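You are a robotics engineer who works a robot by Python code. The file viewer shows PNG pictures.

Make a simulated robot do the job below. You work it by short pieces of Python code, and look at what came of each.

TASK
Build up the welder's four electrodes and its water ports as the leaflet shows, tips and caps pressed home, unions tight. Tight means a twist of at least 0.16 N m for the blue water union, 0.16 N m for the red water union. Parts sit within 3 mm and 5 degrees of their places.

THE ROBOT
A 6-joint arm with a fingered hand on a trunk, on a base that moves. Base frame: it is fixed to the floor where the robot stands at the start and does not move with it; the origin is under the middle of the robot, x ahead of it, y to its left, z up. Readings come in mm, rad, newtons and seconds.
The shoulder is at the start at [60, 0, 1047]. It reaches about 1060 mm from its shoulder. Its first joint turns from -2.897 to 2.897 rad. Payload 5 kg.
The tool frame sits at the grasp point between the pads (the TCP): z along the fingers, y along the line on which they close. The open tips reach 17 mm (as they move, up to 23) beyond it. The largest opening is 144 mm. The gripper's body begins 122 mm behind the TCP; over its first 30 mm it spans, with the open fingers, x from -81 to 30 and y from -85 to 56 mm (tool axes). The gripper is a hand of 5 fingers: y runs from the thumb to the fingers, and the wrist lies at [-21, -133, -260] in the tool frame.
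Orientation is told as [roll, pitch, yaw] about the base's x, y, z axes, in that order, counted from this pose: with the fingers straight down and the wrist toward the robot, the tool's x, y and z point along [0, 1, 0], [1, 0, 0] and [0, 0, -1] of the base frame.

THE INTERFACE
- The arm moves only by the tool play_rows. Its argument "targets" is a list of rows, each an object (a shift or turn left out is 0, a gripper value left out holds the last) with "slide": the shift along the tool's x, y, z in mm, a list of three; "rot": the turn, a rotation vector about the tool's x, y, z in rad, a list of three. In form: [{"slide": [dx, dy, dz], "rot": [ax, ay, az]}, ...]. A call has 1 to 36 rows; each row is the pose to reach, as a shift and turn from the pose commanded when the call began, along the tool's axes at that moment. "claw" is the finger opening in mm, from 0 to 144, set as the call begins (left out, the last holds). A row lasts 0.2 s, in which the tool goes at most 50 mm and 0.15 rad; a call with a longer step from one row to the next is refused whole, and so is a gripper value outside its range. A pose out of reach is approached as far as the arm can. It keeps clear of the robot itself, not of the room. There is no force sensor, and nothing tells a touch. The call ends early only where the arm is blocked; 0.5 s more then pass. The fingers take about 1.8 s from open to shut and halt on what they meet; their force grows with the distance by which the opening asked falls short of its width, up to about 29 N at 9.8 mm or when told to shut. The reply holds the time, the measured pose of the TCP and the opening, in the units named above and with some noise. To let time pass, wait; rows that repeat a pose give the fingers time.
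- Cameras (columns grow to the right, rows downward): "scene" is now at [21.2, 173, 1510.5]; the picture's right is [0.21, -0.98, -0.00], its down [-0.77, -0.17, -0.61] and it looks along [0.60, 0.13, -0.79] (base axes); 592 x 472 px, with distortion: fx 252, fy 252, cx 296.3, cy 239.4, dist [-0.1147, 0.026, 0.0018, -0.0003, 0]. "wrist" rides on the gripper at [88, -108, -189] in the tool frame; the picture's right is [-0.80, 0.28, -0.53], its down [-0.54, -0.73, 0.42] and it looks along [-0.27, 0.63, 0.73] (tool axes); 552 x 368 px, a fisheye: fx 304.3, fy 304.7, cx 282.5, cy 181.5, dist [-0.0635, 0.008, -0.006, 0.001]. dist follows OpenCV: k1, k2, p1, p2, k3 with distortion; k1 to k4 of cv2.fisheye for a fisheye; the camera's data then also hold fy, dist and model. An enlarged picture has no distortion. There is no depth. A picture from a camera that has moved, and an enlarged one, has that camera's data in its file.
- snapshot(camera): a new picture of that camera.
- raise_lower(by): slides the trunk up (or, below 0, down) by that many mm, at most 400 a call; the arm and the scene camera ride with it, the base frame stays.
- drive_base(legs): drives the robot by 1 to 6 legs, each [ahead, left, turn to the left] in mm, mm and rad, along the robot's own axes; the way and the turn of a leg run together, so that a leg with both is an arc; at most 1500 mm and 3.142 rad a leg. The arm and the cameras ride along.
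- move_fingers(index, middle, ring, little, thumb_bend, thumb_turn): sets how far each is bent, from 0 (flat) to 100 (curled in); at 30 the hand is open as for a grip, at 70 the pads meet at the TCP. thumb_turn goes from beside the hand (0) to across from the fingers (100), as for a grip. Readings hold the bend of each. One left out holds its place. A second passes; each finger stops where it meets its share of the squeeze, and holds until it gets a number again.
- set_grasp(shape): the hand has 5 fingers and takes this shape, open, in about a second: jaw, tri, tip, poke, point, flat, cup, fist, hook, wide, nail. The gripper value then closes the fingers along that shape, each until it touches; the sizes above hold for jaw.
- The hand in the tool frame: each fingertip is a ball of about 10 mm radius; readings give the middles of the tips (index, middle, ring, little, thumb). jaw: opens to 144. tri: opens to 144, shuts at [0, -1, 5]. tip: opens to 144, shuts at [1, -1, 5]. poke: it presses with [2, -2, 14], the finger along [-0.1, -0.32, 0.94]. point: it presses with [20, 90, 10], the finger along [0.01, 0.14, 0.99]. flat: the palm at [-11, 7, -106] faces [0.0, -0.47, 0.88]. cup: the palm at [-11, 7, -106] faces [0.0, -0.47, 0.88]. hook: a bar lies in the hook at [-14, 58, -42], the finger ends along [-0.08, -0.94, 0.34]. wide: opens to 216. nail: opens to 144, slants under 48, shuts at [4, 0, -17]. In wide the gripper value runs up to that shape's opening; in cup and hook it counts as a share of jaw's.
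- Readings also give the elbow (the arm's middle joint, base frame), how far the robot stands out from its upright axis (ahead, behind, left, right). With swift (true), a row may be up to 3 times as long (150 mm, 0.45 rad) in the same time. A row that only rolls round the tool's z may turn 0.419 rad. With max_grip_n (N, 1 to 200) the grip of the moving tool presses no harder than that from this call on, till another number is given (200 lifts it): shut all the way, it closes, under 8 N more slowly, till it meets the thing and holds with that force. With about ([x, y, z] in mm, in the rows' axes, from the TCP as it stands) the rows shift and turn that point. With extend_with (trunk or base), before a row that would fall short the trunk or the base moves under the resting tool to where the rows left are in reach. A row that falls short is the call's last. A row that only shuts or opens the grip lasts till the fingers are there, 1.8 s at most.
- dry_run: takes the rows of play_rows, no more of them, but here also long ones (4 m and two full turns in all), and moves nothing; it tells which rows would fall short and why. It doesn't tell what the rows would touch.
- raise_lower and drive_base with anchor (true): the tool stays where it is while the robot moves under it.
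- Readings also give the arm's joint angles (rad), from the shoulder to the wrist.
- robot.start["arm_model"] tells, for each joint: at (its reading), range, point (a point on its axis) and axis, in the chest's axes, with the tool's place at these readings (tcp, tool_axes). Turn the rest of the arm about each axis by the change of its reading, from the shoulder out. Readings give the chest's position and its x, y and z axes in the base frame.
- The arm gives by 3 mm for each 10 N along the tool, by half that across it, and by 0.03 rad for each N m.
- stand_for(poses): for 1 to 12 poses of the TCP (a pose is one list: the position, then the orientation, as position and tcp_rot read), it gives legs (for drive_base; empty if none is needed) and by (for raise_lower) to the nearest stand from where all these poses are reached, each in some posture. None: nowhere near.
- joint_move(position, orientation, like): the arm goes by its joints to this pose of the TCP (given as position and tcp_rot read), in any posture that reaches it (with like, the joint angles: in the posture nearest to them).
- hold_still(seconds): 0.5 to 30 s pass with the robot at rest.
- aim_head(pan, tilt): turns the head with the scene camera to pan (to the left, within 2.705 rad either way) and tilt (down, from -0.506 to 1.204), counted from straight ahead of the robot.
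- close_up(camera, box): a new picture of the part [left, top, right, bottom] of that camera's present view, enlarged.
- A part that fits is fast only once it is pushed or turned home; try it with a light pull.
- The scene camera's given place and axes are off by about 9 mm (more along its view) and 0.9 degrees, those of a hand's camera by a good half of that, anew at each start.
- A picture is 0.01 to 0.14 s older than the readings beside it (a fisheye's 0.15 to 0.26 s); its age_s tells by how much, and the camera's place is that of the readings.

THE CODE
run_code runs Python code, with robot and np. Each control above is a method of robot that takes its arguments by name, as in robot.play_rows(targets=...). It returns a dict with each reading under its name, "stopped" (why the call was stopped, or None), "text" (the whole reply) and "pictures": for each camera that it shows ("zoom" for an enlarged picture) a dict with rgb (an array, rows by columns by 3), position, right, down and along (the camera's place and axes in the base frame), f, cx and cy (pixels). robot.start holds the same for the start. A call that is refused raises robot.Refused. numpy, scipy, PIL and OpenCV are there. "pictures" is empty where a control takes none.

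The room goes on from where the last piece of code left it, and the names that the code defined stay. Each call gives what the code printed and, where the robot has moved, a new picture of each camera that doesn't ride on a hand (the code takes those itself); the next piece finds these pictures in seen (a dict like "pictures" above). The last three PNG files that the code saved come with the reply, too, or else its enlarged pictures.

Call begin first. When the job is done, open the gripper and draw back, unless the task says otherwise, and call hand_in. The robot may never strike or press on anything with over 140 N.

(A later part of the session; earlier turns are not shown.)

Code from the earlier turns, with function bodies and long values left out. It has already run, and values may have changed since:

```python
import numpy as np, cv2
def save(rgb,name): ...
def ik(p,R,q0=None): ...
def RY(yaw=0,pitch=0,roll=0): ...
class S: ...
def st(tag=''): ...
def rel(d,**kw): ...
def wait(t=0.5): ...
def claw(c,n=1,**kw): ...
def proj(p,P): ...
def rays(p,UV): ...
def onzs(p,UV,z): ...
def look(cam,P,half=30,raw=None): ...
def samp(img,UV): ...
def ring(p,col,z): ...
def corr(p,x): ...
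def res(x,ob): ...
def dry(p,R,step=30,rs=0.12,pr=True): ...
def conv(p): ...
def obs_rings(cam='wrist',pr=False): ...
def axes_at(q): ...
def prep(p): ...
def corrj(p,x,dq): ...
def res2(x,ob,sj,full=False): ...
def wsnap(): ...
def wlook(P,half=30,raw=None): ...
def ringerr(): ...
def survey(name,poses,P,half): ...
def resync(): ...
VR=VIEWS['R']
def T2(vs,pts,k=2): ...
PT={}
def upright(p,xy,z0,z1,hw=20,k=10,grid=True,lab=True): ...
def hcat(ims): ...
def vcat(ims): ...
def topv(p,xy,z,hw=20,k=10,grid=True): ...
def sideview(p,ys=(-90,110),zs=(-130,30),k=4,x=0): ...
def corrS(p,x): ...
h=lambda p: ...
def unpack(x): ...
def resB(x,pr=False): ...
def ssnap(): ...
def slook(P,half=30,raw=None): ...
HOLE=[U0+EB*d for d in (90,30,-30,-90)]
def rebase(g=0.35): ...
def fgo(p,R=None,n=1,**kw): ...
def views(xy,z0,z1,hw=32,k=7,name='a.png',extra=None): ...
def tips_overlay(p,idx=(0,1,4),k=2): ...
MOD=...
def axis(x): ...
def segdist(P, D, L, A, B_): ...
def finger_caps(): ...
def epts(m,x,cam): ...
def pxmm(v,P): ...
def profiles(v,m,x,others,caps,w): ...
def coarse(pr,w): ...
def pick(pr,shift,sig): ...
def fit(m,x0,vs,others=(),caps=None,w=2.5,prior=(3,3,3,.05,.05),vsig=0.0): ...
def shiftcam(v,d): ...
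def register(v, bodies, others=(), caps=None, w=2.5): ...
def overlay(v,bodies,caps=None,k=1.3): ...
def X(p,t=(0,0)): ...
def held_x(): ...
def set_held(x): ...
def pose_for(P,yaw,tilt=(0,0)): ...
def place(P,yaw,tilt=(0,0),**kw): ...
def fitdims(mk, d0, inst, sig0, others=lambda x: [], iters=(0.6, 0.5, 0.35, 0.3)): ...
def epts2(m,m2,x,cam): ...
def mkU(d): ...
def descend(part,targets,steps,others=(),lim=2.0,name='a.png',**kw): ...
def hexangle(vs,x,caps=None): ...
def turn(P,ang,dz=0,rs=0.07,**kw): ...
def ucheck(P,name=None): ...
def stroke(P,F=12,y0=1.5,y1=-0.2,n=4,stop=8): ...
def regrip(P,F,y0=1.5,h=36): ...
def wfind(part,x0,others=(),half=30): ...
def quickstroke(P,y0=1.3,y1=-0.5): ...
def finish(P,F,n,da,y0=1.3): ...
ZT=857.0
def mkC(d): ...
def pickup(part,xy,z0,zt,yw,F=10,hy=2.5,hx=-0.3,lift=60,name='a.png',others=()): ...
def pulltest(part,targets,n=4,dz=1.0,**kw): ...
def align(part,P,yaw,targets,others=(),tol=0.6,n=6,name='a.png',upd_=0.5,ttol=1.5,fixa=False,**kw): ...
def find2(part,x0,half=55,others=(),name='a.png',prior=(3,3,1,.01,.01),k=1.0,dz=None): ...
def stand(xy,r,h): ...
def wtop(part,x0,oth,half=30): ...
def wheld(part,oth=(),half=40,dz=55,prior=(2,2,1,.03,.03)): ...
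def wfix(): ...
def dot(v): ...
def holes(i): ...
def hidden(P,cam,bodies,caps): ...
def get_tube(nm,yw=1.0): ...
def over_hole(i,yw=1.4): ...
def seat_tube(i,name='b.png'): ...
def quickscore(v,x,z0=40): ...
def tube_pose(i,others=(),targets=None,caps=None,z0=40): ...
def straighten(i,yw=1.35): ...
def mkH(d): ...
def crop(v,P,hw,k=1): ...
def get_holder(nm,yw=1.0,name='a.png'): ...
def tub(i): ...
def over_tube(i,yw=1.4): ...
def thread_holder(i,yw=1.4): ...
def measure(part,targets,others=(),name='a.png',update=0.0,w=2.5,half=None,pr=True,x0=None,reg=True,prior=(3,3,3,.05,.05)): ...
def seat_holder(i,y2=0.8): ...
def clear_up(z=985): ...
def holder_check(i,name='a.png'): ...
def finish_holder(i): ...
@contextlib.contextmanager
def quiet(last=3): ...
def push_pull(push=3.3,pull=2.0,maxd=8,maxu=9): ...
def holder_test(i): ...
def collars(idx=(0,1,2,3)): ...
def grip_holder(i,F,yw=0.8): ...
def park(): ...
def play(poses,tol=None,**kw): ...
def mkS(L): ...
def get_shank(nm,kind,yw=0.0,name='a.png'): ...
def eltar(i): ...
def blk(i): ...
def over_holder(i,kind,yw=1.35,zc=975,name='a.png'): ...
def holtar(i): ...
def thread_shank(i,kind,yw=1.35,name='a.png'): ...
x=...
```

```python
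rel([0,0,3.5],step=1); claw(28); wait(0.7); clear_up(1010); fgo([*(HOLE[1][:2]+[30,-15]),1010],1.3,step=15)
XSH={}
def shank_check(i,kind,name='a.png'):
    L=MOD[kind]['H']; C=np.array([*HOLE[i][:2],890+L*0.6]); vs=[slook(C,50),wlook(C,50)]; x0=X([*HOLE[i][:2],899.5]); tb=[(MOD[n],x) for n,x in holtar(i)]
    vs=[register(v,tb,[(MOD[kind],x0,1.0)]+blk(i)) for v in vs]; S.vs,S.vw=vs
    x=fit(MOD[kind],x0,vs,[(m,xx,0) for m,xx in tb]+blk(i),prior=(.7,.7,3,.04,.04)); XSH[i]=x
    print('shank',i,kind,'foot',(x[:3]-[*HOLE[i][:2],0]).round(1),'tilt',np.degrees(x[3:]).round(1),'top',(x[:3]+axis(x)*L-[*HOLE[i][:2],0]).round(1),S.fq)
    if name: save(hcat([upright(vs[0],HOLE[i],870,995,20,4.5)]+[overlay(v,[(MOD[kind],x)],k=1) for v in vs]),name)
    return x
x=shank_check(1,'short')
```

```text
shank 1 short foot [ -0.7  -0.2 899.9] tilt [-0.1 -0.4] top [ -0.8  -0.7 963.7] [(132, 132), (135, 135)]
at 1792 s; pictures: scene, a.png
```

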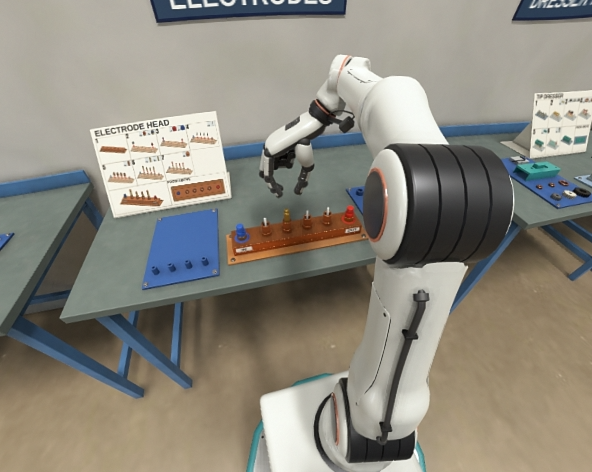

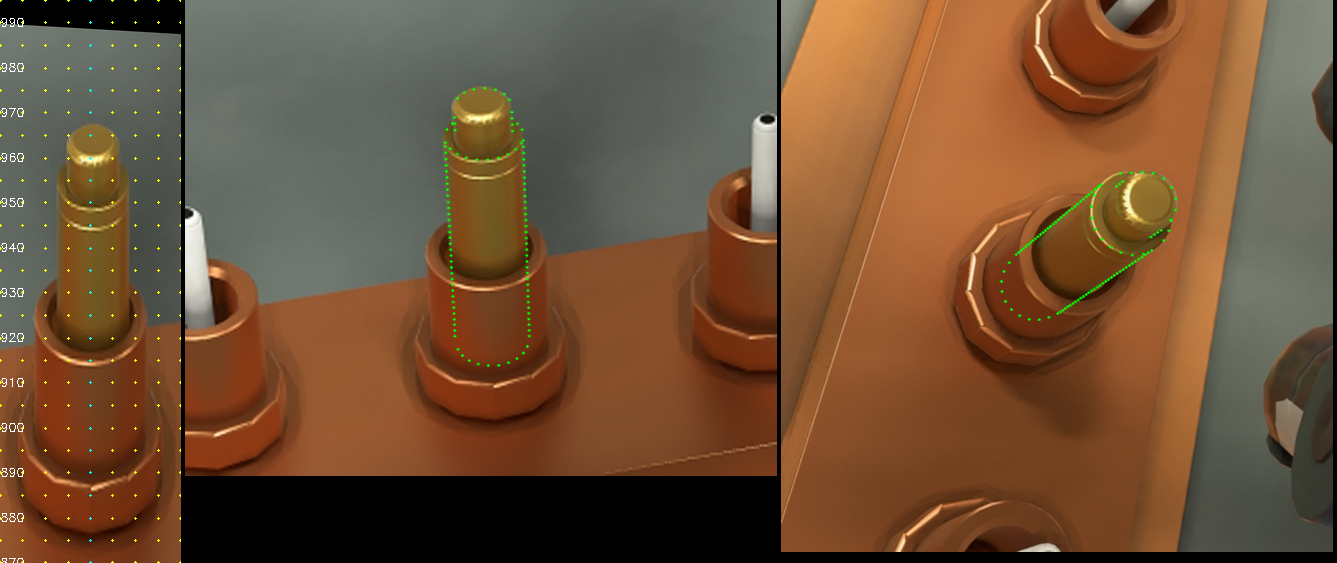

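```python
with quiet(4): x=get_shank('s4','short',yw=-0.2,name=None)
with quiet(2): x=over_holder(2,'short',zc=978,name='b.png')
```

```text
wrist finds [ 694.2 -410.9  903.6] [(101, 101)]
at grip p [ 693.41 -410.1   910.4 ] rpy [-0.001  0.001 -0.199] | p-cmd [-0.61  0.53  1.8 ] dR [-0.001  0.001  0.001] | w 29.5 ft [12.3 25.2  6.4] [ -0.4 -26.5   3.6] z0 916.5 
closed w 4.1 [[12.3, 9.8, 6.4], [-12.9, 12.8, 6.3], [0.6, -15.4, 3.7]]
in tool: bottom [-0.9  3.9 52.3] top [ -1.9   4.  -11.5] w 3.7 [[12.6, 8.6, 5.0], [0.6, -15.4, 3.7]] [(63, 63)]
part [548.96 -33.47 951.68] tilt [0.  0.1] | vs held [-0.3  1.6 -0.9] | off [ 0.61  0.1  95.58] [(135, 137), (92, 95)] [113, 96]
 p [ 548.48  -35.44 1004.3 ] rpy [ 0.02  -0.042  1.349] | p-cmd [ 0.56 -0.72  0.24] dR [-0.     0.002 -0.   ] | w 4.3 ft [11.2 10.4  5.2] [  0.6 -15.4   3.7] z0 918.1
at 1830 s; pictures: scene, b.png
```

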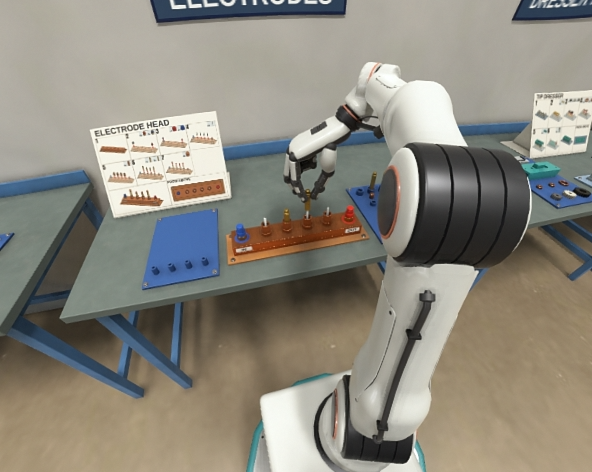

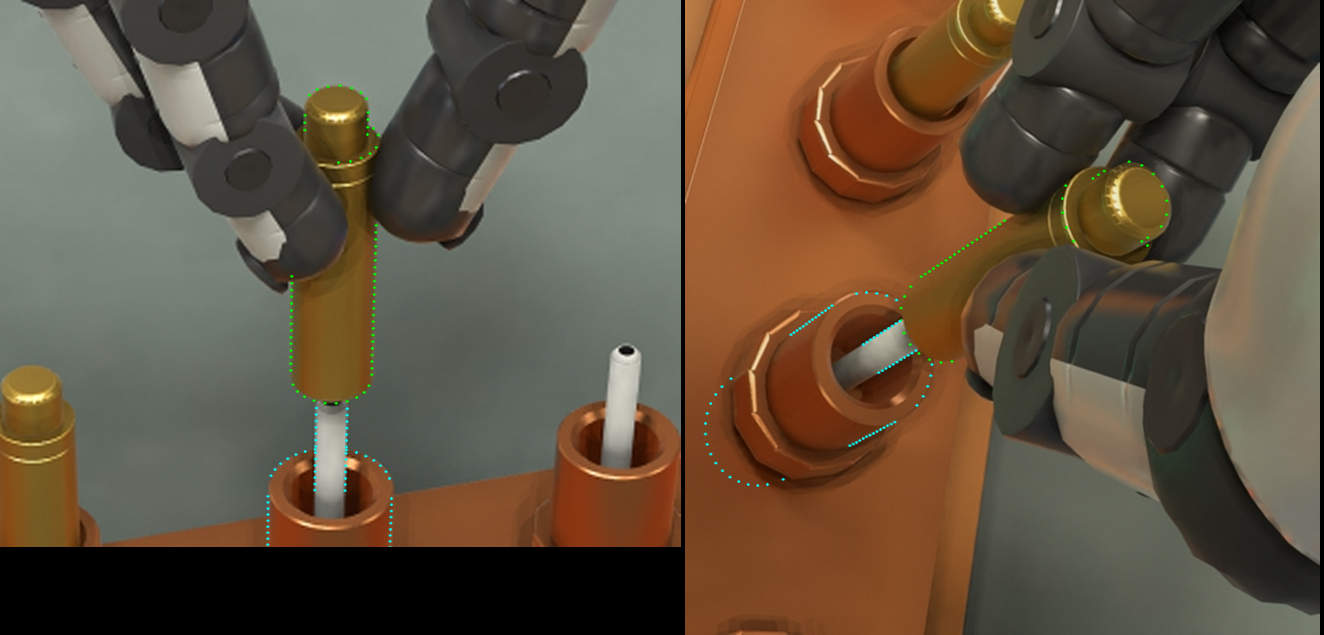

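```python
def seat_shank(i,kind,y2=0.9):
    x=descend(kind,holtar(i),[3,2,2,3,3],blk(i),lim=3.0,name=None)
    if x[2]>919: measure(kind,holtar(i),blk(i),x0=S.x); raise RuntimeError('caught at mouth')
    zt=S.p[2]-(x[2]-899.8)
    if y2 is not None: turn(HOLE[i],y2-S.yaw,rs=0.05); wait()
    for k in range(16):
        rel([0,0,-3 if S.p[2]-zt>5 else -1.2],step=1.0); wait(0.5); lag=(S.p-S.cp)[2]
        if lag>3.2: break
    print('stopped at',round(S.p[2]-zt,1),'above expected seat; lag',round(lag,1))
    if S.p[2]-zt>3: measure(kind,holtar(i),blk(i),x0=X([*HOLE[i][:2],899.8+S.p[2]-zt])); raise RuntimeError('not home')
    rel([0,0,3],step=1); claw(28); wait(0.7); clear_up(1025); fgo([*(HOLE[i][:2]+[30,-15]),1025],1.3,step=15); return shank_check(i,kind)
with quiet(2): x=thread_shank(2,'short',name=None)
with quiet(2): x=seat_shank(2,'short')
```

```text
part [547.92 -33.55 928.53] tilt [0.  0.2] | vs held [ 0.9 -0.1 -0.3] | off [-0.44  0.02 64.13] [(127, 128), (82, 91)] [67, 57]
 p [546.43 -35.64 980.5 ] rpy [ 0.007 -0.031  1.348] | p-cmd [-1.32  0.17  1.3 ] dR [-0.001  0.001 -0.002] | w 3.2 ft [11.8 10.1  6.4] [ -0.6 -13.2   3.9] z0 918.1 
stopped at 0.1 above expected seat; lag 3.6
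shank 2 short foot [ -0.5   0.  899.7] tilt [ 0.1 -0.3] top [ -0.3  -0.3 963.5] [(132, 132), (132, 134)]
at 1873 s; pictures: scene, a.png
```

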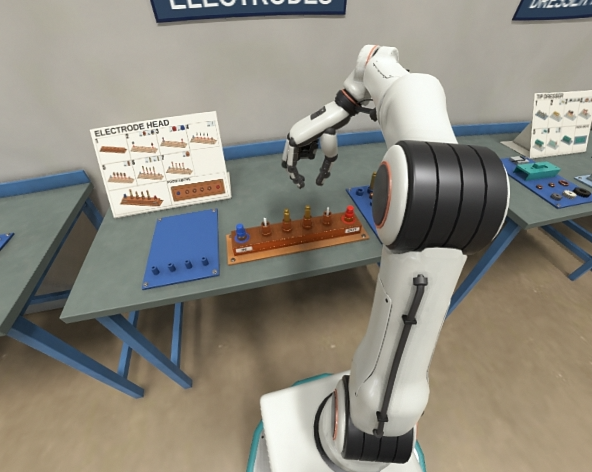

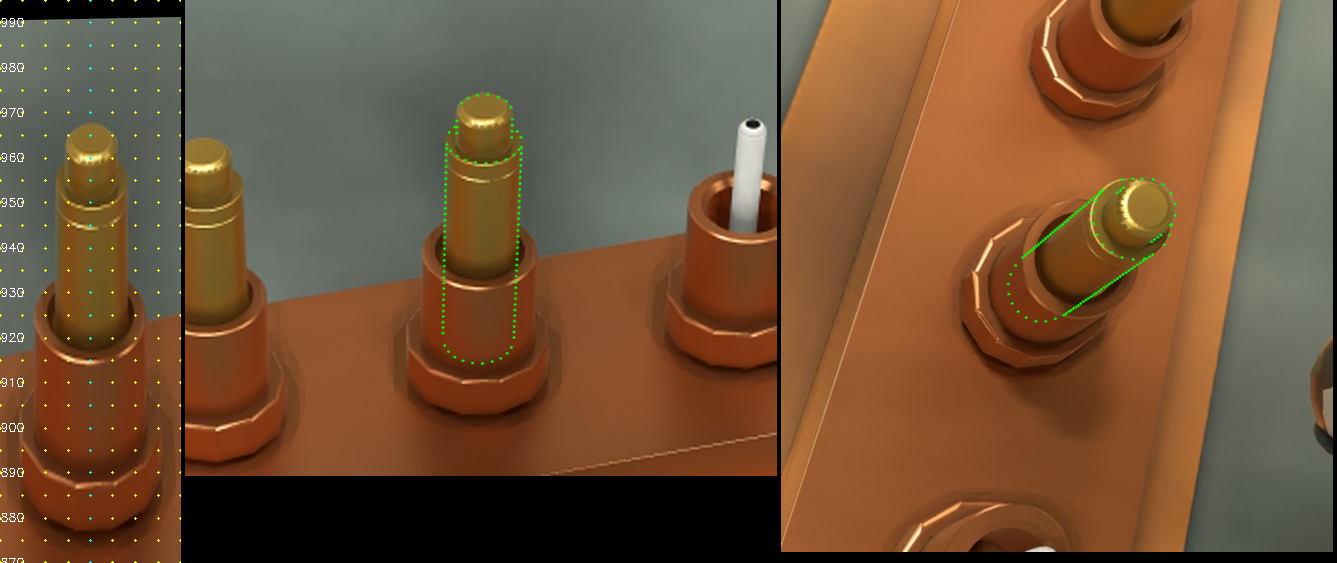

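```python
with quiet(4): x=get_shank('s2','long',yw=-0.1,name=None)
with quiet(2): x=over_holder(0,'long',zc=978,name='b.png')
```

```text
wrist finds [ 696.3 -319.9  923.6] [(167, 168)]
at grip p [ 695.5  -320.67  928.7 ] rpy [ 0.001  0.001 -0.103] | p-cmd [-0.15 -0.42  0.1 ] dR [ 0.001  0.001 -0.003] | w 28.8 ft [12.6 24.5  5.5] [ -0.3 -26.5   5.2] z0 918.1 
closed w 4.3 [[12.4, 11.6, 5.5], [-12.6, 15.9, 5.8], [0.2, -11.3, 3.5]]
in tool: bottom [-1.5  0.3 70.9] top [ -2.1   3.1 -12.9] w 5.3 [[12.4, 11.6, 5.5], [0.2, -11.3, 3.5]] [(122, 122)]
part [550.54  86.36 952.19] tilt [0.3 0.1] | vs held [ 0.3 -0.4 -0.5] | off [-0.31 -0.04 96.09] [(178, 178), (128, 128)] [132, 94]
 p [ 547.02   83.27 1024.5 ] rpy [ 0.029 -0.016  1.351] | p-cmd [-0.59  0.42  0.55] dR [-0.002  0.     0.001] | w 4.1 ft [12.6  9.6  4.8] [  0.1 -12.6   5. ] z0 918.1
at 1907 s; pictures: scene, b.png
```

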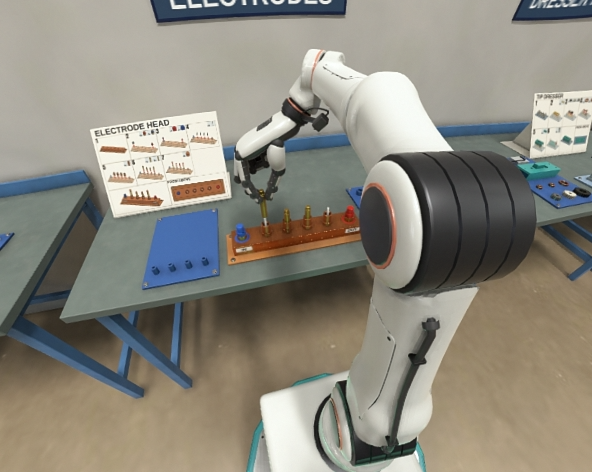

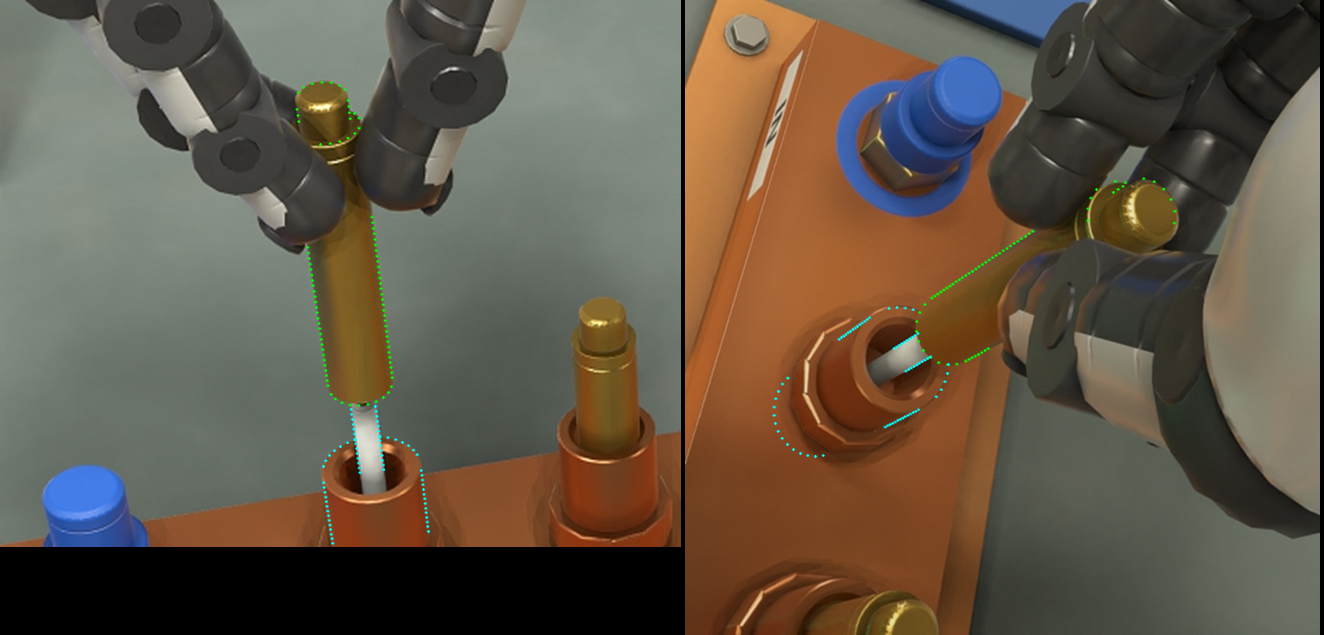

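```python
with quiet(2): x=thread_shank(0,'long',name=None)
with quiet(2): x=seat_shank(0,'long',y2=1.1)
with quiet(4): x=get_shank('s3','long',yw=-0.2,name=None)
with quiet(2): x=over_holder(3,'long',yw=1.3,zc=978,name='b.png')
```

```text
part [550.61  86.2  927.38] tilt [0.  0.2] | vs held [-1.3  1.8 -0. ] | off [-0.23 -0.2  62.98] [(180, 181), (122, 129)] [66, 61]
 p [549.06  81.06 999.1 ] rpy [ 0.029 -0.016  1.351] | p-cmd [ 1.19 -1.81 -0.06] dR [-0.003  0.002  0.001] | w 4.1 ft [12.6  9.6  4.8] [  0.1 -12.6   5. ] z0 918.1 
stopped at -0.6 above expected seat; lag 3.5
shank 0 long foot [ -0.6  -0.1 899.7] tilt [ 0.  -0.1] top [ -0.6  -0.3 983.5] [(181, 182), (184, 184)]
wrist finds [ 694.6 -366.1  923.6] [(156, 156)]
at grip p [ 694.63 -366.49  927.5 ] rpy [ 0.    -0.001 -0.201] | p-cmd [ 0.17 -0.66 -1.1 ] dR [-0.    -0.001 -0.001] | w 31.0 ft [13.3 24.9  5.4] [ -0.3 -25.7   3.8] z0 917.5 
closed w 7.1 [[11.8, 13.6, 6.3], [-12.4, 12.5, 4.8], [0.2, -14.3, 3.5]]
in tool: bottom [ 1.8  0.6 69.6] top [  1.4   2.  -14.2] w 6.7 [[12.7, 12.9, 4.8], [0.4, -12.7, 3.9]] [(132, 132)]
part [546.84 -93.8  951.11] tilt [0.2 0.3] | vs held [-0.4  1.5  0. ] | off [-0.28 -0.24 95.01] [(187, 189), (137, 148)] [123, 87]
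 p [ 546.63  -96.87 1021.4 ] rpy [ 0.001 -0.015  1.302] | p-cmd [ 0.39 -1.63 -1.  ] dR [-0.002  0.004  0.002] | w 7.0 ft [13.3 11.7  4.5] [ -0.1 -13.4   4.2] z0 917.5
at 1975 s; pictures: scene, a.png, b.png
```

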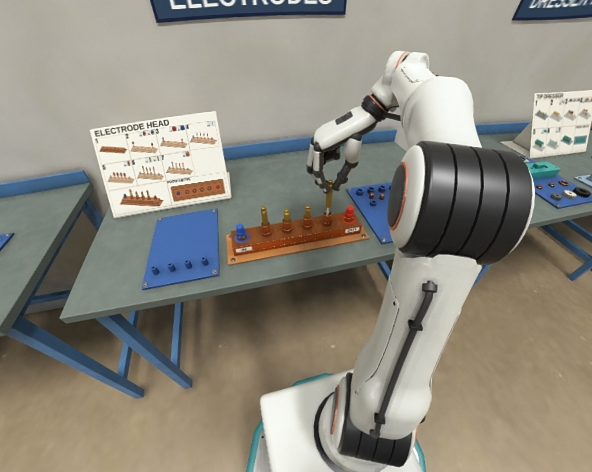

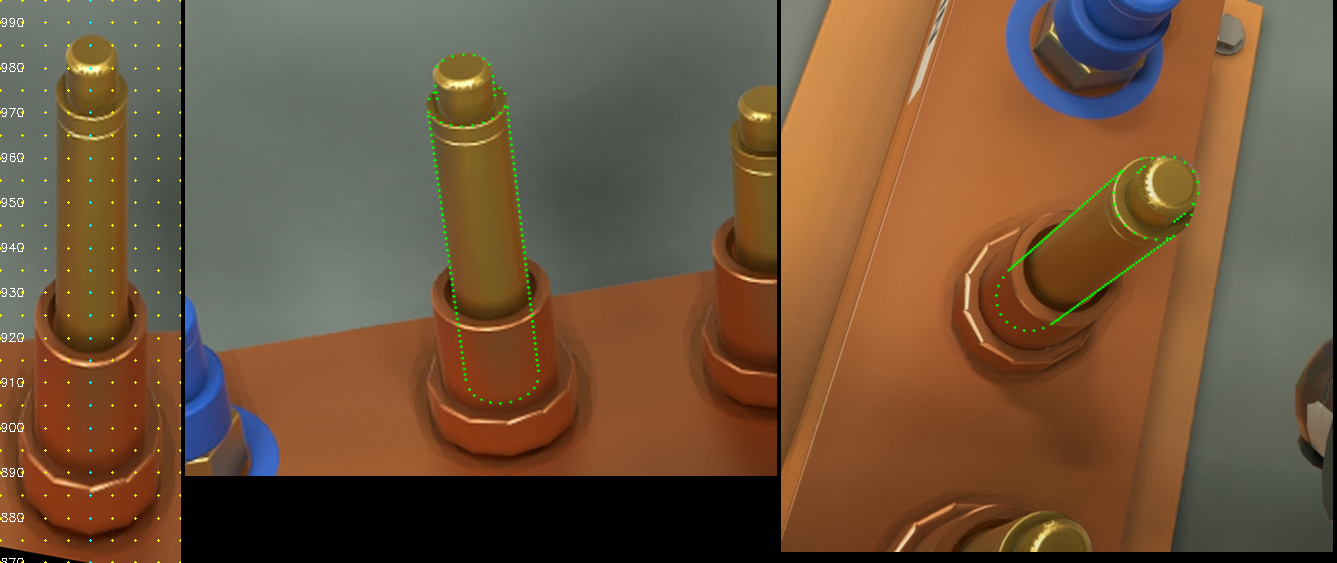

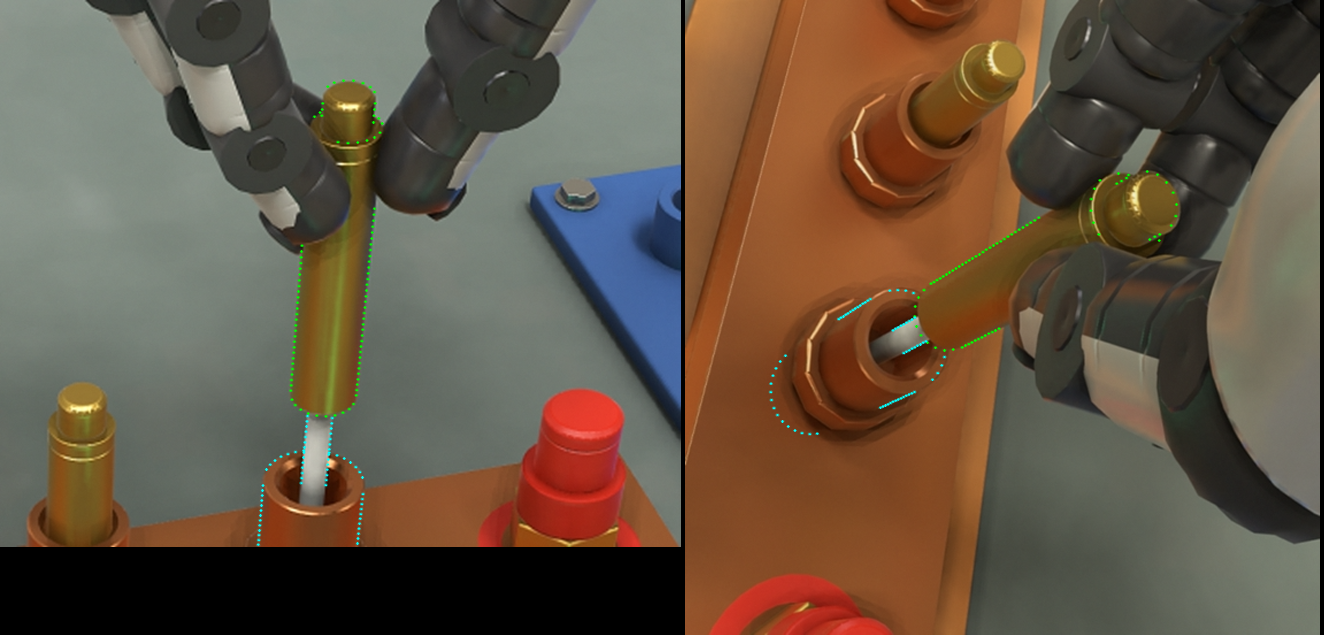

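```python
with quiet(2): x=thread_shank(3,'long',yw=1.3,name=None)
with quiet(2): x=seat_shank(3,'long',y2=1.1)
_epts=epts; _epts2=epts2
def sphpts(sp,x,cam):
    a=axis(x); P=[];Tn=[]
    for r,zc in sp:
        C=x[:3]+a*zc; d=cam-C; d/=np.linalg.norm(d); e=np.cross(a,d); e/=np.linalg.norm(e); u_=np.cross(d,e); t=np.linspace(-1.4,1.4,30)[:,None]
        P.append(C+r*(np.cos(t)*u_+np.sin(t)*e)); Tn.append(-np.sin(t)*u_+np.cos(t)*e)
    return np.vstack(P),np.vstack(Tn)
def epts(m,x,cam):
    P,Tn=_epts(m,x,cam)
    if 'sph' in m: P2,T2_=sphpts(m['sph'],x,cam); P,Tn=np.vstack([P,P2]),np.vstack([Tn,T2_])
    return P,Tn
def epts2(m,m2,x,cam):
    P=_epts2(m,m2,x,cam)
    return np.vstack([P,sphpts(m2['sph'],x,cam)[0]]) if 'sph' in m else P
def mkP(d):
    r,rb,zg,rs_,zc=d
    return dict(cyl=[(r,0,13.5,1),(6.5,13.5,17,0),(4,17,19.5,0)],circ=[(rb,0.2,'front'),(r,zg,'front')],sph=[(rs_,zc)],H=21)
MOD['tip']=mkP([7.8,7.7,10,7.8,13])
fgo([600,-230,1020],0.6,step=20); fgo([640,-330,960],0.45,step=15); fgo([690,-375,960],0.1,step=15); raw=ssnap()
TV={}
for n in ('p1','p2','p3'): TV[n]=[wlook(np.array([*PT[n][:2],867]),26)]
fgo([600,-400,1000],0.5,step=15); fgo([540,-430,960],0.5,step=15); TV['p4']=[wlook(np.array([*PT['p4'][:2],867]),26)]
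fgo([560,-200,1040],0.5,step=15); fgo([490,-250,1090],0.1,step=15); raw=ssnap()
for n in TV: TV[n].append(slook(np.array([*PT[n][:2],867]),26,raw))
ims=[]
for n in TV:
    x=fit(MOD['tip'],X([*PT[n][:2],ZT]),TV[n][1:],caps=[],w=5,prior=(5,5,.02,.002,.002)); x2=fit(MOD['tip'],x,TV[n][:1],caps=[],w=3,prior=(5,5,.02,.002,.002)); print(n,x[:2].round(1),x2[:2].round(1)); PT[n]=x[:3].copy()
    ims.append(vcat([overlay(v,[(MOD['tip'],xx)],caps=[],k=0.6) for v,xx in zip(TV[n],(x2,x))]))
save(hcat(ims),'b.png')
```

```text
part [547.18 -93.33 927.2 ] tilt [-0.1 -0.1] | vs held [ 0.3 -0.6 -0.3] | off [ 0.07  0.23 62.8 ] [(183, 188), (131, 143)] [68, 60]
 p [544.94 -96.24 997.9 ] rpy [-0.012 -0.026  1.295] | p-cmd [-0.55  0.71 -0.06] dR [ 0.002 -0.004 -0.005] | w 7.0 ft [12.5 12.2  5.6] [ -0.1 -13.4   4.2] z0 917.5 
stopped at -0.7 above expected seat; lag 3.4
shank 3 long foot [ -0.8   0.3 899.7] tilt [ 0.2 -0.1] top [ -0.4   0.2 983.5] [(182, 182), (184, 184)]
p1 [ 667.7 -309.7] [ 665.9 -308.9]
p2 [ 653.6 -342.7] [ 652.6 -342.4]
p3 [ 664.4 -409.8] [ 663.3 -409.4]
p4 [ 499.6 -400.1] [ 497.9 -400.3]
at 2035 s; pictures: scene, a.png, b.png
```

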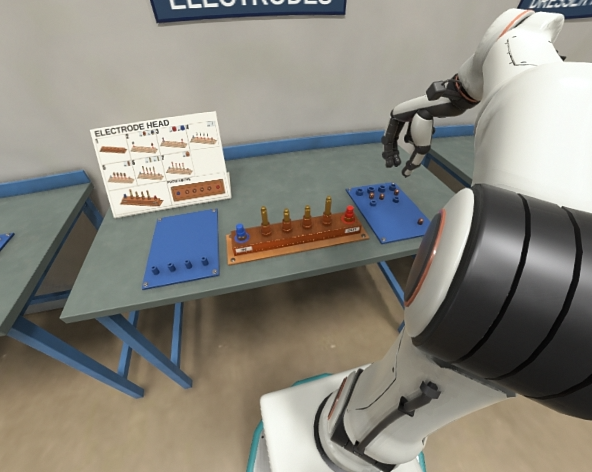

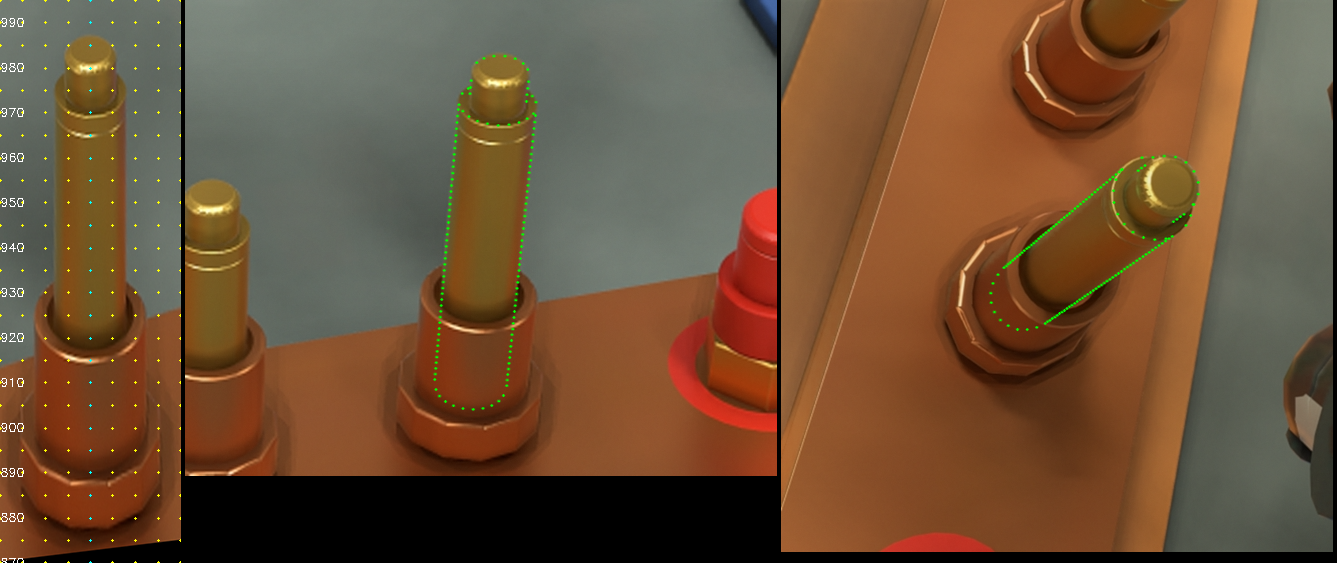

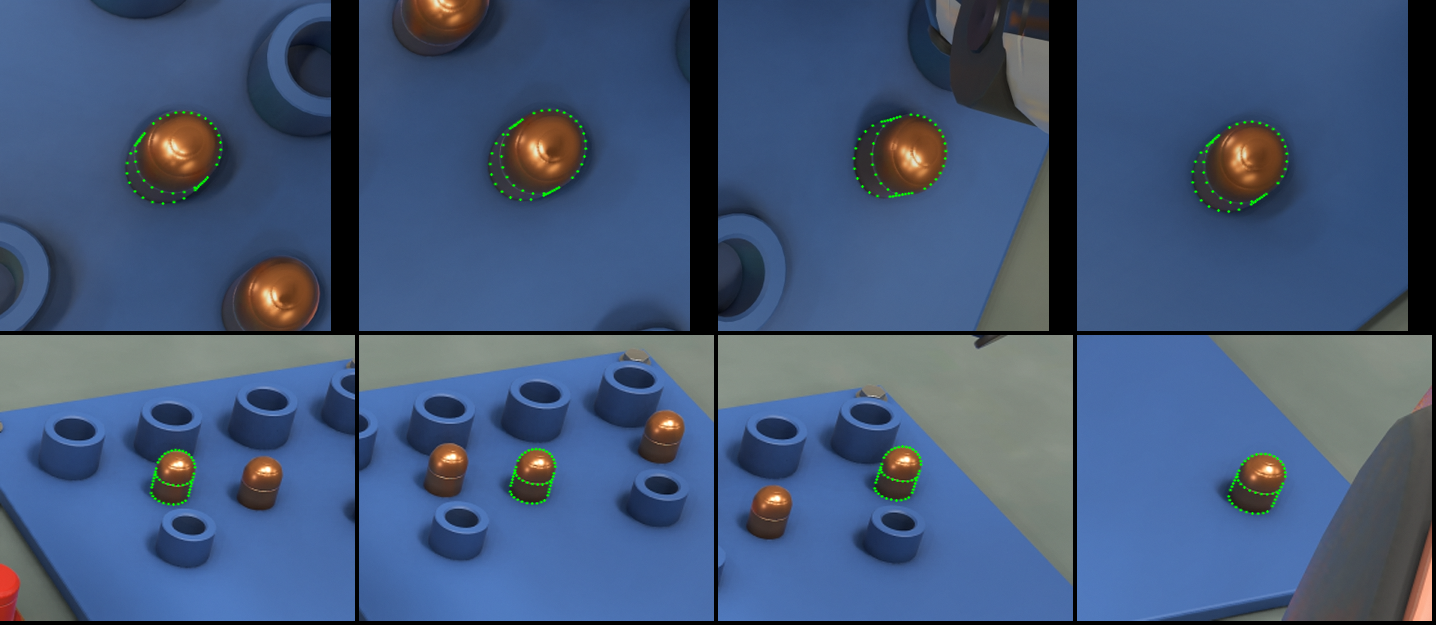

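```python
TP={'p1':[666.8,-309.3],'p2':[653.1,-342.5],'p3':[663.8,-409.6],'p4':[498.8,-400.2]}
inst=[(v,X([*TP[n],ZT])) for n in TV for v in TV[n]]+[(VR[3],X([*TP['p2'],ZT]))]
d,vv=fitdims(mkP,np.array([7.8,7.7,10,7.8,13]),inst,np.ones(5)*0.7); print(d); MOD['tip']=mkP(d)
FIX=[(PT[n][:2],13) for n in ('s1','s2','s3','s4')]+[(PT[n][:2],11) for n in ('ub','ur')]
def clearance(n,yaw,left,shape='tri',w=24):
    R=RY(yaw); c=np.array(TP[n])-(R@[0,1.5,0])[:2]; yy=w/2+10
    F=[((x_,y_),10.5) for x_ in ((12.5,-12.5) if shape=='tri' else (0,)) for y_ in (yy,yy+3,yy+6)]+[((0,-y_),11.5) for y_ in (yy+1,yy+4)]
    ob=FIX+[(np.array(TP[m]),7.8) for m in left if m!=n]
    return min(np.linalg.norm(c+(R@[*f,0])[:2]-o)-r-ro for f,r in F for o,ro in ob)
for n,left in (('p1',TP),('p2',TP),('p2',['p2']),('p1',['p1']),('p3',TP)):
    for sh in ('tri','tip'):
        print(n,len(left),sh,' '.join('%d:%.0f'%(y,clearance(n,np.radians(y),left,sh)) for y in range(-150,91,10)))
for n in ('p1','p2','p3'):
    print(n,' '.join('%d:%.0f/%.2f'%(y,*(lambda q,e:(e,q[3]))(*ik(np.array([*TP[n],900-917.]),RY(np.radians(y)),[-np.arctan2(TP[n][1],TP[n][0]),0.4,0,1.2,-0.5*(y<0),1.4,-np.radians(y)*.7-.8]))) for y in range(-150,91,15)))
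```

```text
[ 7.832  7.993  9.287  7.941 12.332]
p1 4 tri -150:-9 -140:-12 -130:-10 -120:-6 -110:-4 -100:-8 -90:-11 -80:-11 -70:-11 -60:-15 -50:-19 -40:-18 -30:-14 -20:-10 -10:-15 0:-19 10:-18 20:-14 30:-10 40:-6 50:-7 60:-10 70:-11 80:-8 90:-4
p1 4 tip -150:-4 -140:-6 -130:-6 -120:-8 -110:-9 -100:-7 -90:-3 -80:1 -70:2 -60:-3 -50:-7 -40:-12 -30:-15 -20:-17 -10:-14 0:-10 10:-6 20:-1 30:-2 40:-4 50:-7 60:-10 70:-11 80:-8 90:-4
p2 4 tri -150:-2 -140:-2 -130:-7 -120:-10 -110:-11 -100:-8 -90:-4 -80:0 -70:-0 -60:-2 -50:-2 -40:-1 -30:3 -20:0 -10:-2 0:-3 10:-2 20:-4 30:-9 40:-12 50:-10 60:-6 70:-4 80:-8 90:-11
p2 4 tip -150:-2 -140:-2 -130:-7 -120:-10 -110:-11 -100:-8 -90:-4 -80:0 -70:4 -60:3 -50:4 -40:1 -30:0 -20:1 -10:3 0:4 10:1 20:-0 30:-0 40:-1 50:-5 60:-8 70:-9 80:-7 90:-3
p2 1 tri -150:-2 -140:-1 -130:2 -120:5 -110:1 -100:-1 -90:-0 -80:2 -70:-0 -60:-2 -50:-2 -40:-1 -30:3 -20:0 -10:-2 0:-3 10:-2 20:1 30:1 40:-2 50:-3 60:-2 70:1 80:4 90:3
p2 1 tip -150:-2 -140:-1 -130:3 -120:2 -110:3 -100:6 -90:9 -80:6 -70:4 -60:3 -50:4 -40:1 -30:0 -20:1 -10:3 0:4 10:1 20:-0 30:-0 40:1 50:1 60:0 70:1 80:4 90:8
p1 1 tri -150:-4 -140:-6 -130:-6 -120:-4 -110:-1 -100:1 -90:-3 -80:-7 -70:-11 -60:-15 -50:-19 -40:-18 -30:-14 -20:-10 -10:-15 0:-19 10:-18 20:-14 30:-10 40:-6 50:-2 60:-6 70:-7 80:-6 90:-3
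p1 1 tip -150:-4 -140:-6 -130:-6 -120:-4 -110:-1 -100:3 -90:8 -80:5 -70:2 -60:-3 -50:-7 -40:-12 -30:-15 -20:-17 -10:-14 0:-10 10:-6 20:-1 30:-2 40:-4 50:-4 60:-2 70:1 80:5 90:9
p3 4 tri -150:-6 -140:-2 -130:2 -120:3 -110:5 -100:8 -90:4 -80:-0 -70:-4 -60:-8 -50:-12 -40:-16 -30:-20 -20:-18 -10:-13 0:-11 10:-16 20:-20 30:-18 40:-13 50:-10 60:-6 70:-2 80:2 90:3
p3 4 tip -150:-6 -140:-2 -130:2 -120:3 -110:5 -100:8 -90:12 -80:10 -70:5 -60:1 -50:-3 -40:-5 -30:-8 -20:-13 -10:-16 0:-17 10:-14 20:-10 30:-5 40:-1 50:3 60:5 70:7 80:10 90:14
p1 -150:15/0.35 -135:0/0.57 -120:0/0.90 -105:0/1.12 -90:0/1.29 -75:0/1.42 -60:0/1.51 -45:0/1.56 -30:0/1.56 -15:0/1.52 0:0/1.44 15:0/1.32 30:0/1.16 45:0/0.95 60:0/0.65 75:9/0.21 90:30/0.21
p2 -150:12/0.30 -135:0/0.61 -120:0/0.92 -105:0/1.14 -90:0/1.30 -75:0/1.43 -60:0/1.51 -45:0/1.55 -30:0/1.54 -15:0/1.50 0:0/1.40 15:0/1.27 30:0/1.10 45:0/0.87 60:0/0.51 75:16/0.21 90:36/0.20
p3 -150:37/0.21 -135:13/0.21 -120:0/0.62 -105:0/0.93 -90:0/1.12 -75:0/1.26 -60:0/1.34 -45:0/1.37 -30:0/1.35 -15:0/1.28 0:0/1.16 15:0/0.98 30:0/0.71 45:7/0.21 60:31/0.21 75:54/0.21 90:73/0.21
at 2035 s; pictures: none, as the robot has not moved
```

```python
def hover_tip(n,yw,w=24,via=True):
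    xy=np.array(TP[n]); Rg=RY(yw); G=np.array([*xy,875.3])-Rg@[0,1.5,0]; claw(w)
    if via: fgo([S.cp[0],S.cp[1],max(1030,S.cp[2])],S.cR,step=12); fgo([590,-260,1020],min(0.5,max(yw,-0.6)),step=25,rs=0.1); rebase()
    fgo([*G[:2],950],yw,step=20,rs=0.1); rebase(); fgo(G+[0,0,30],yw,step=10); rebase()
    x=wfind('tip',X([*xy,ZT]),half=26); TP[n]=list((xy+x[:2])/2); G=np.array([*TP[n],875.3])-Rg@[0,1.5,0]
    fgo(G+[0,0,22],yw,step=5,n=2); return G
def grip_tip(n,G,yw,F=8,name='a.png',two=True):
    fgo(G+[0,0,10],yw,step=3); rebase(0.5); st('10 up'); fgo(G+[0,0,4],yw,step=2); st('4 up')
    if (S.p-S.cp)[2]>2.2: raise RuntimeError('touch?')
    fgo(G,yw,step=2); st('at grip'); x=wfind('tip',X([*TP[n],ZT]),half=26); print('tip in tool',(S.R.T@(x[:3]-S.p)).round(1))
    claw(0,max_grip_n=F); wait(1.0); print('closed w',S.w,S.ft[[0,1,4]].tolist()); S.hp=np.array([0,1.5,S.p[2]-ZT]); S.ha=S.R.T@[0,0,1.]
    rel([0,0,5],step=2); wait(0.5); x=wheld('tip',half=26,dz=10,prior=(2,2,.5,.02,.02))
    if name: save(hcat([overlay(S.vw,[(MOD['tip'],x)],k=1)]+([slook(x[:3]+[0,0,10],30)['rgb']] if two else [])),name)
    return x
G=hover_tip('p4',0.9,via=False); x=grip_tip('p4',G,0.9)
```

```text
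wrist finds tip [ 501.4 -400.4  857. ] d [ 2.6 -0.2] [(66, 66)]
10 up p [ 498.58 -400.73  885.7 ] rpy [0.006 0.    0.9  ] | p-cmd [-0.29  0.37  0.2 ] dR [ 0.002  0.002 -0.   ] | w 24.1 ft [12.  21.1  5.8] [  0.4 -23.6   4.8] z0 918.0 
4 up p [ 499.92 -401.46  879.2 ] rpy [-0.003 -0.002  0.901] | p-cmd [ 0.76  0.01 -0.1 ] dR [-0.    -0.004  0.001] | w 24.1 ft [12.  21.1  5.8] [  0.4 -23.6   4.8] z0 918.0 
at grip p [ 500.22 -402.5   875.5 ] rpy [-0.003 -0.002  0.901] | p-cmd [ 1.06 -1.03  0.2 ] dR [-0.    -0.004  0.001] | w 24.1 ft [12.  21.1  5.8] [  0.4 -23.6   4.8] z0 918.0 
wrist finds tip [ 499.1 -399.9  857. ] d [-1.   0.4] [(96, 96)]
tip in tool [ 2.5  1.3 18.5]
closed w 7.6 [[12.6, 13.2, 5.6], [-13.2, 10.3, 5.0], [-0.2, -15.6, 4.1]]
in tool: bottom [ 2.1  2.5 18.4] top [ 2.1  2.6 -2.6] w 5.9 [[13.4, 13.5, 5.8], [1.1, -14.8, 4.1]] [(30, 30)]
at 2052 s; pictures: scene, a.png
```

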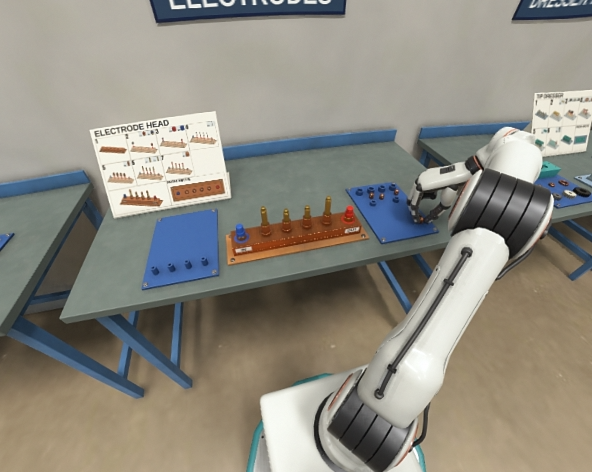

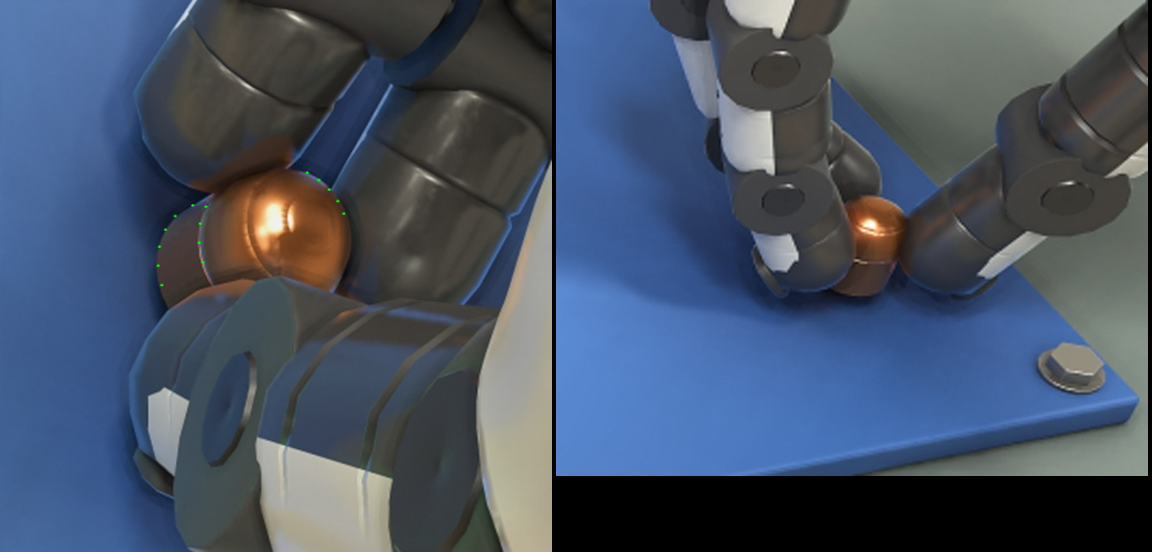

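```python
def finger_caps():
    C=[]; W=lambda v:S.p+S.R@np.array(v,float)
    for i in ((0,1) if S.r['shape'] in('tri','jaw') else (0,)):
        a=S.ft[i]; b=a+[0,15,-18]; c=b+[0,12,-31]; d=c+[0,-3,-60]
        C+=[(W(a),W(b),9.7),(W(b),W(c),13),(W(c),W(d),14)]
    a=S.ft[4]+[0,-0.5,1.5]; b=a+[0,-12,-25]; c=b+[0,-9,-48]; d=np.array([0,-38,-115.])
    C+=[(W(a),W(b),11),(W(b),W(b+[0,-1,-2]),15),(W(b),W(c),15),(W(c+[0,3,-18]),W(d),25)]
    return C
wait(3); x=wheld('tip',half=26,dz=10,prior=(2,2,.5,.02,.02)); set_held(x); S.ha=np.array([0,0,-1.])
KIND={0:'long',1:'short',2:'short',3:'long'}
def shtar(i): return [(KIND[i],XSH[i])]
def shoth(i): return [(MOD['holder'],X(HOLE[i]-[0,0,26.1]),0)]+blk(i)
def shtop(i): return XSH[i][:3]+axis(XSH[i])*MOD[KIND[i]]['H']
def over_shank(i,yw,name='a.png'):
    rel([0,0,20],step=4); rel([0,0,1015-held_x()[2]],step=15); top=shtop(i)
    place([590,-230,1015],0.5,step=20,rs=0.1); place([*top[:2],1015],1.3,step=20,rs=0.08); rebase()
    place(top+[0,0,14],1.3,step=8); rebase(); ha=S.ha.copy()
    x=measure('tip',shtar(i),shoth(i),update=0.8,name=None,half=34,w=3.5,prior=(3,3,3,.03,.03)); print(S.hp,S.ha); S.ha=ha
    if abs(yw-1.3)>0.01: place(top+[0,0,12],yw,step=8,rs=0.06); rebase()
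    return align('tip',top+[0,0,3],yw,shtar(i),shoth(i),half=32,tol=0.5,fixa=True,name=name,prior=(3,3,3,.03,.03),n=8)
x=over_shank(2,1.1)
```

```text
in tool: bottom [ 2.5  1.7 18.3] top [ 2.2  1.8 -2.7] w 4.8 [[13.0, 12.9, 6.0], [1.0, -16.1, 4.2]] [(48, 48)]
part [549.56 -33.98 977.55] tilt [1.  3.4] | vs held [ 1.2 -0.8  0.1] | off [ 1.69 -0.44 77.87] [(60, 61), (50, 51)] [130, 100]
[ 1.343  1.276 18.167] [-0.001  0.048 -0.999]
part [548.34 -34.17 966.38] tilt [1.1 1.7] | vs held [ 0.7 -0.6  0.5] | off [ 0.47 -0.63 66.69] [(54, 58), (51, 52)] [110, 65]
 p [548.23 -35.25 984.  ] rpy [-0.002  0.002  1.096] | p-cmd [-0.43  0.37 -0.65] dR [-0.003 -0.001 -0.004] | w 6.5 ft [12.3 13.3  6.4] [  0.4 -15.8   3.8] z0 917.7
at 2071 s; pictures: scene, a.png
```

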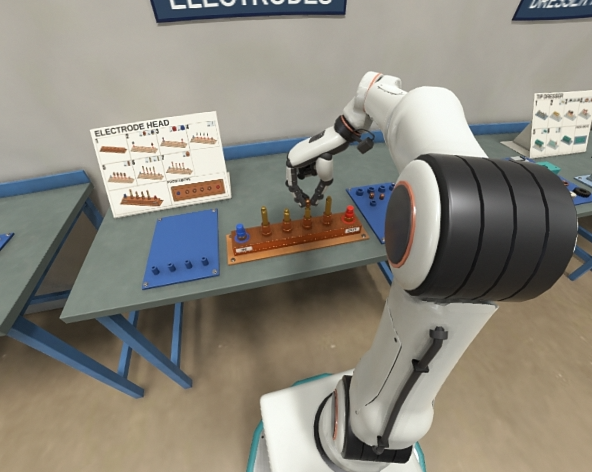

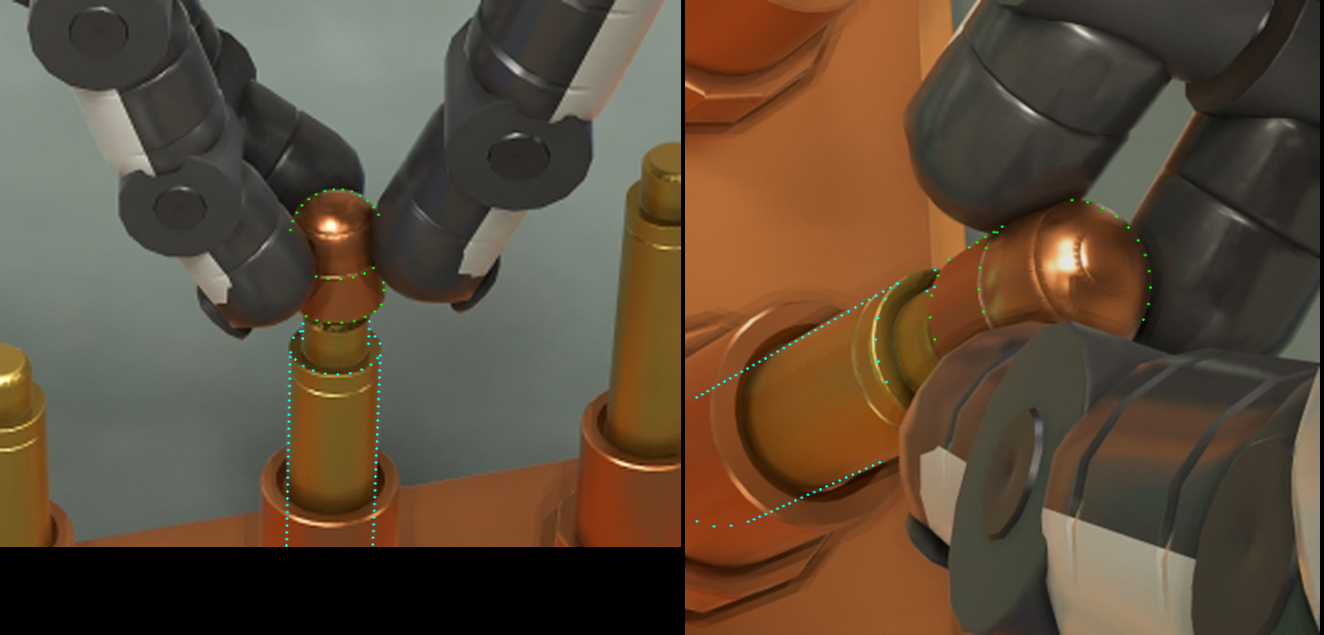

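```python
x=measure('tip',shtar(2),shoth(2),name=None,half=26,prior=(3,3,3,.2,.2)); x=measure('tip',shtar(2),shoth(2),name=None,half=26,prior=(3,3,3,.2,.2),x0=x)
save(hcat([upright(v,shtop(2),940,995,16,11) for v in (S.vs,S.vw)]+[overlay(S.vs,[(MOD['tip'],x)],k=1.1)]),'a.png')
```

```text
part [548.59 -34.31 966.17] tilt [2.  3.1] | vs held [ 0.6 -0.4  0.1] | off [ 0.72 -0.76 66.49] [(56, 59), (49, 49)] [111, 64]
part [548.53 -34.31 966.19] tilt [2.3 3.2] | vs held [-0.1 -0.   0. ] | off [ 0.66 -0.76 66.51] [(56, 59), (49, 49)] [114, 65]
at 2071 s; pictures: a.png
```

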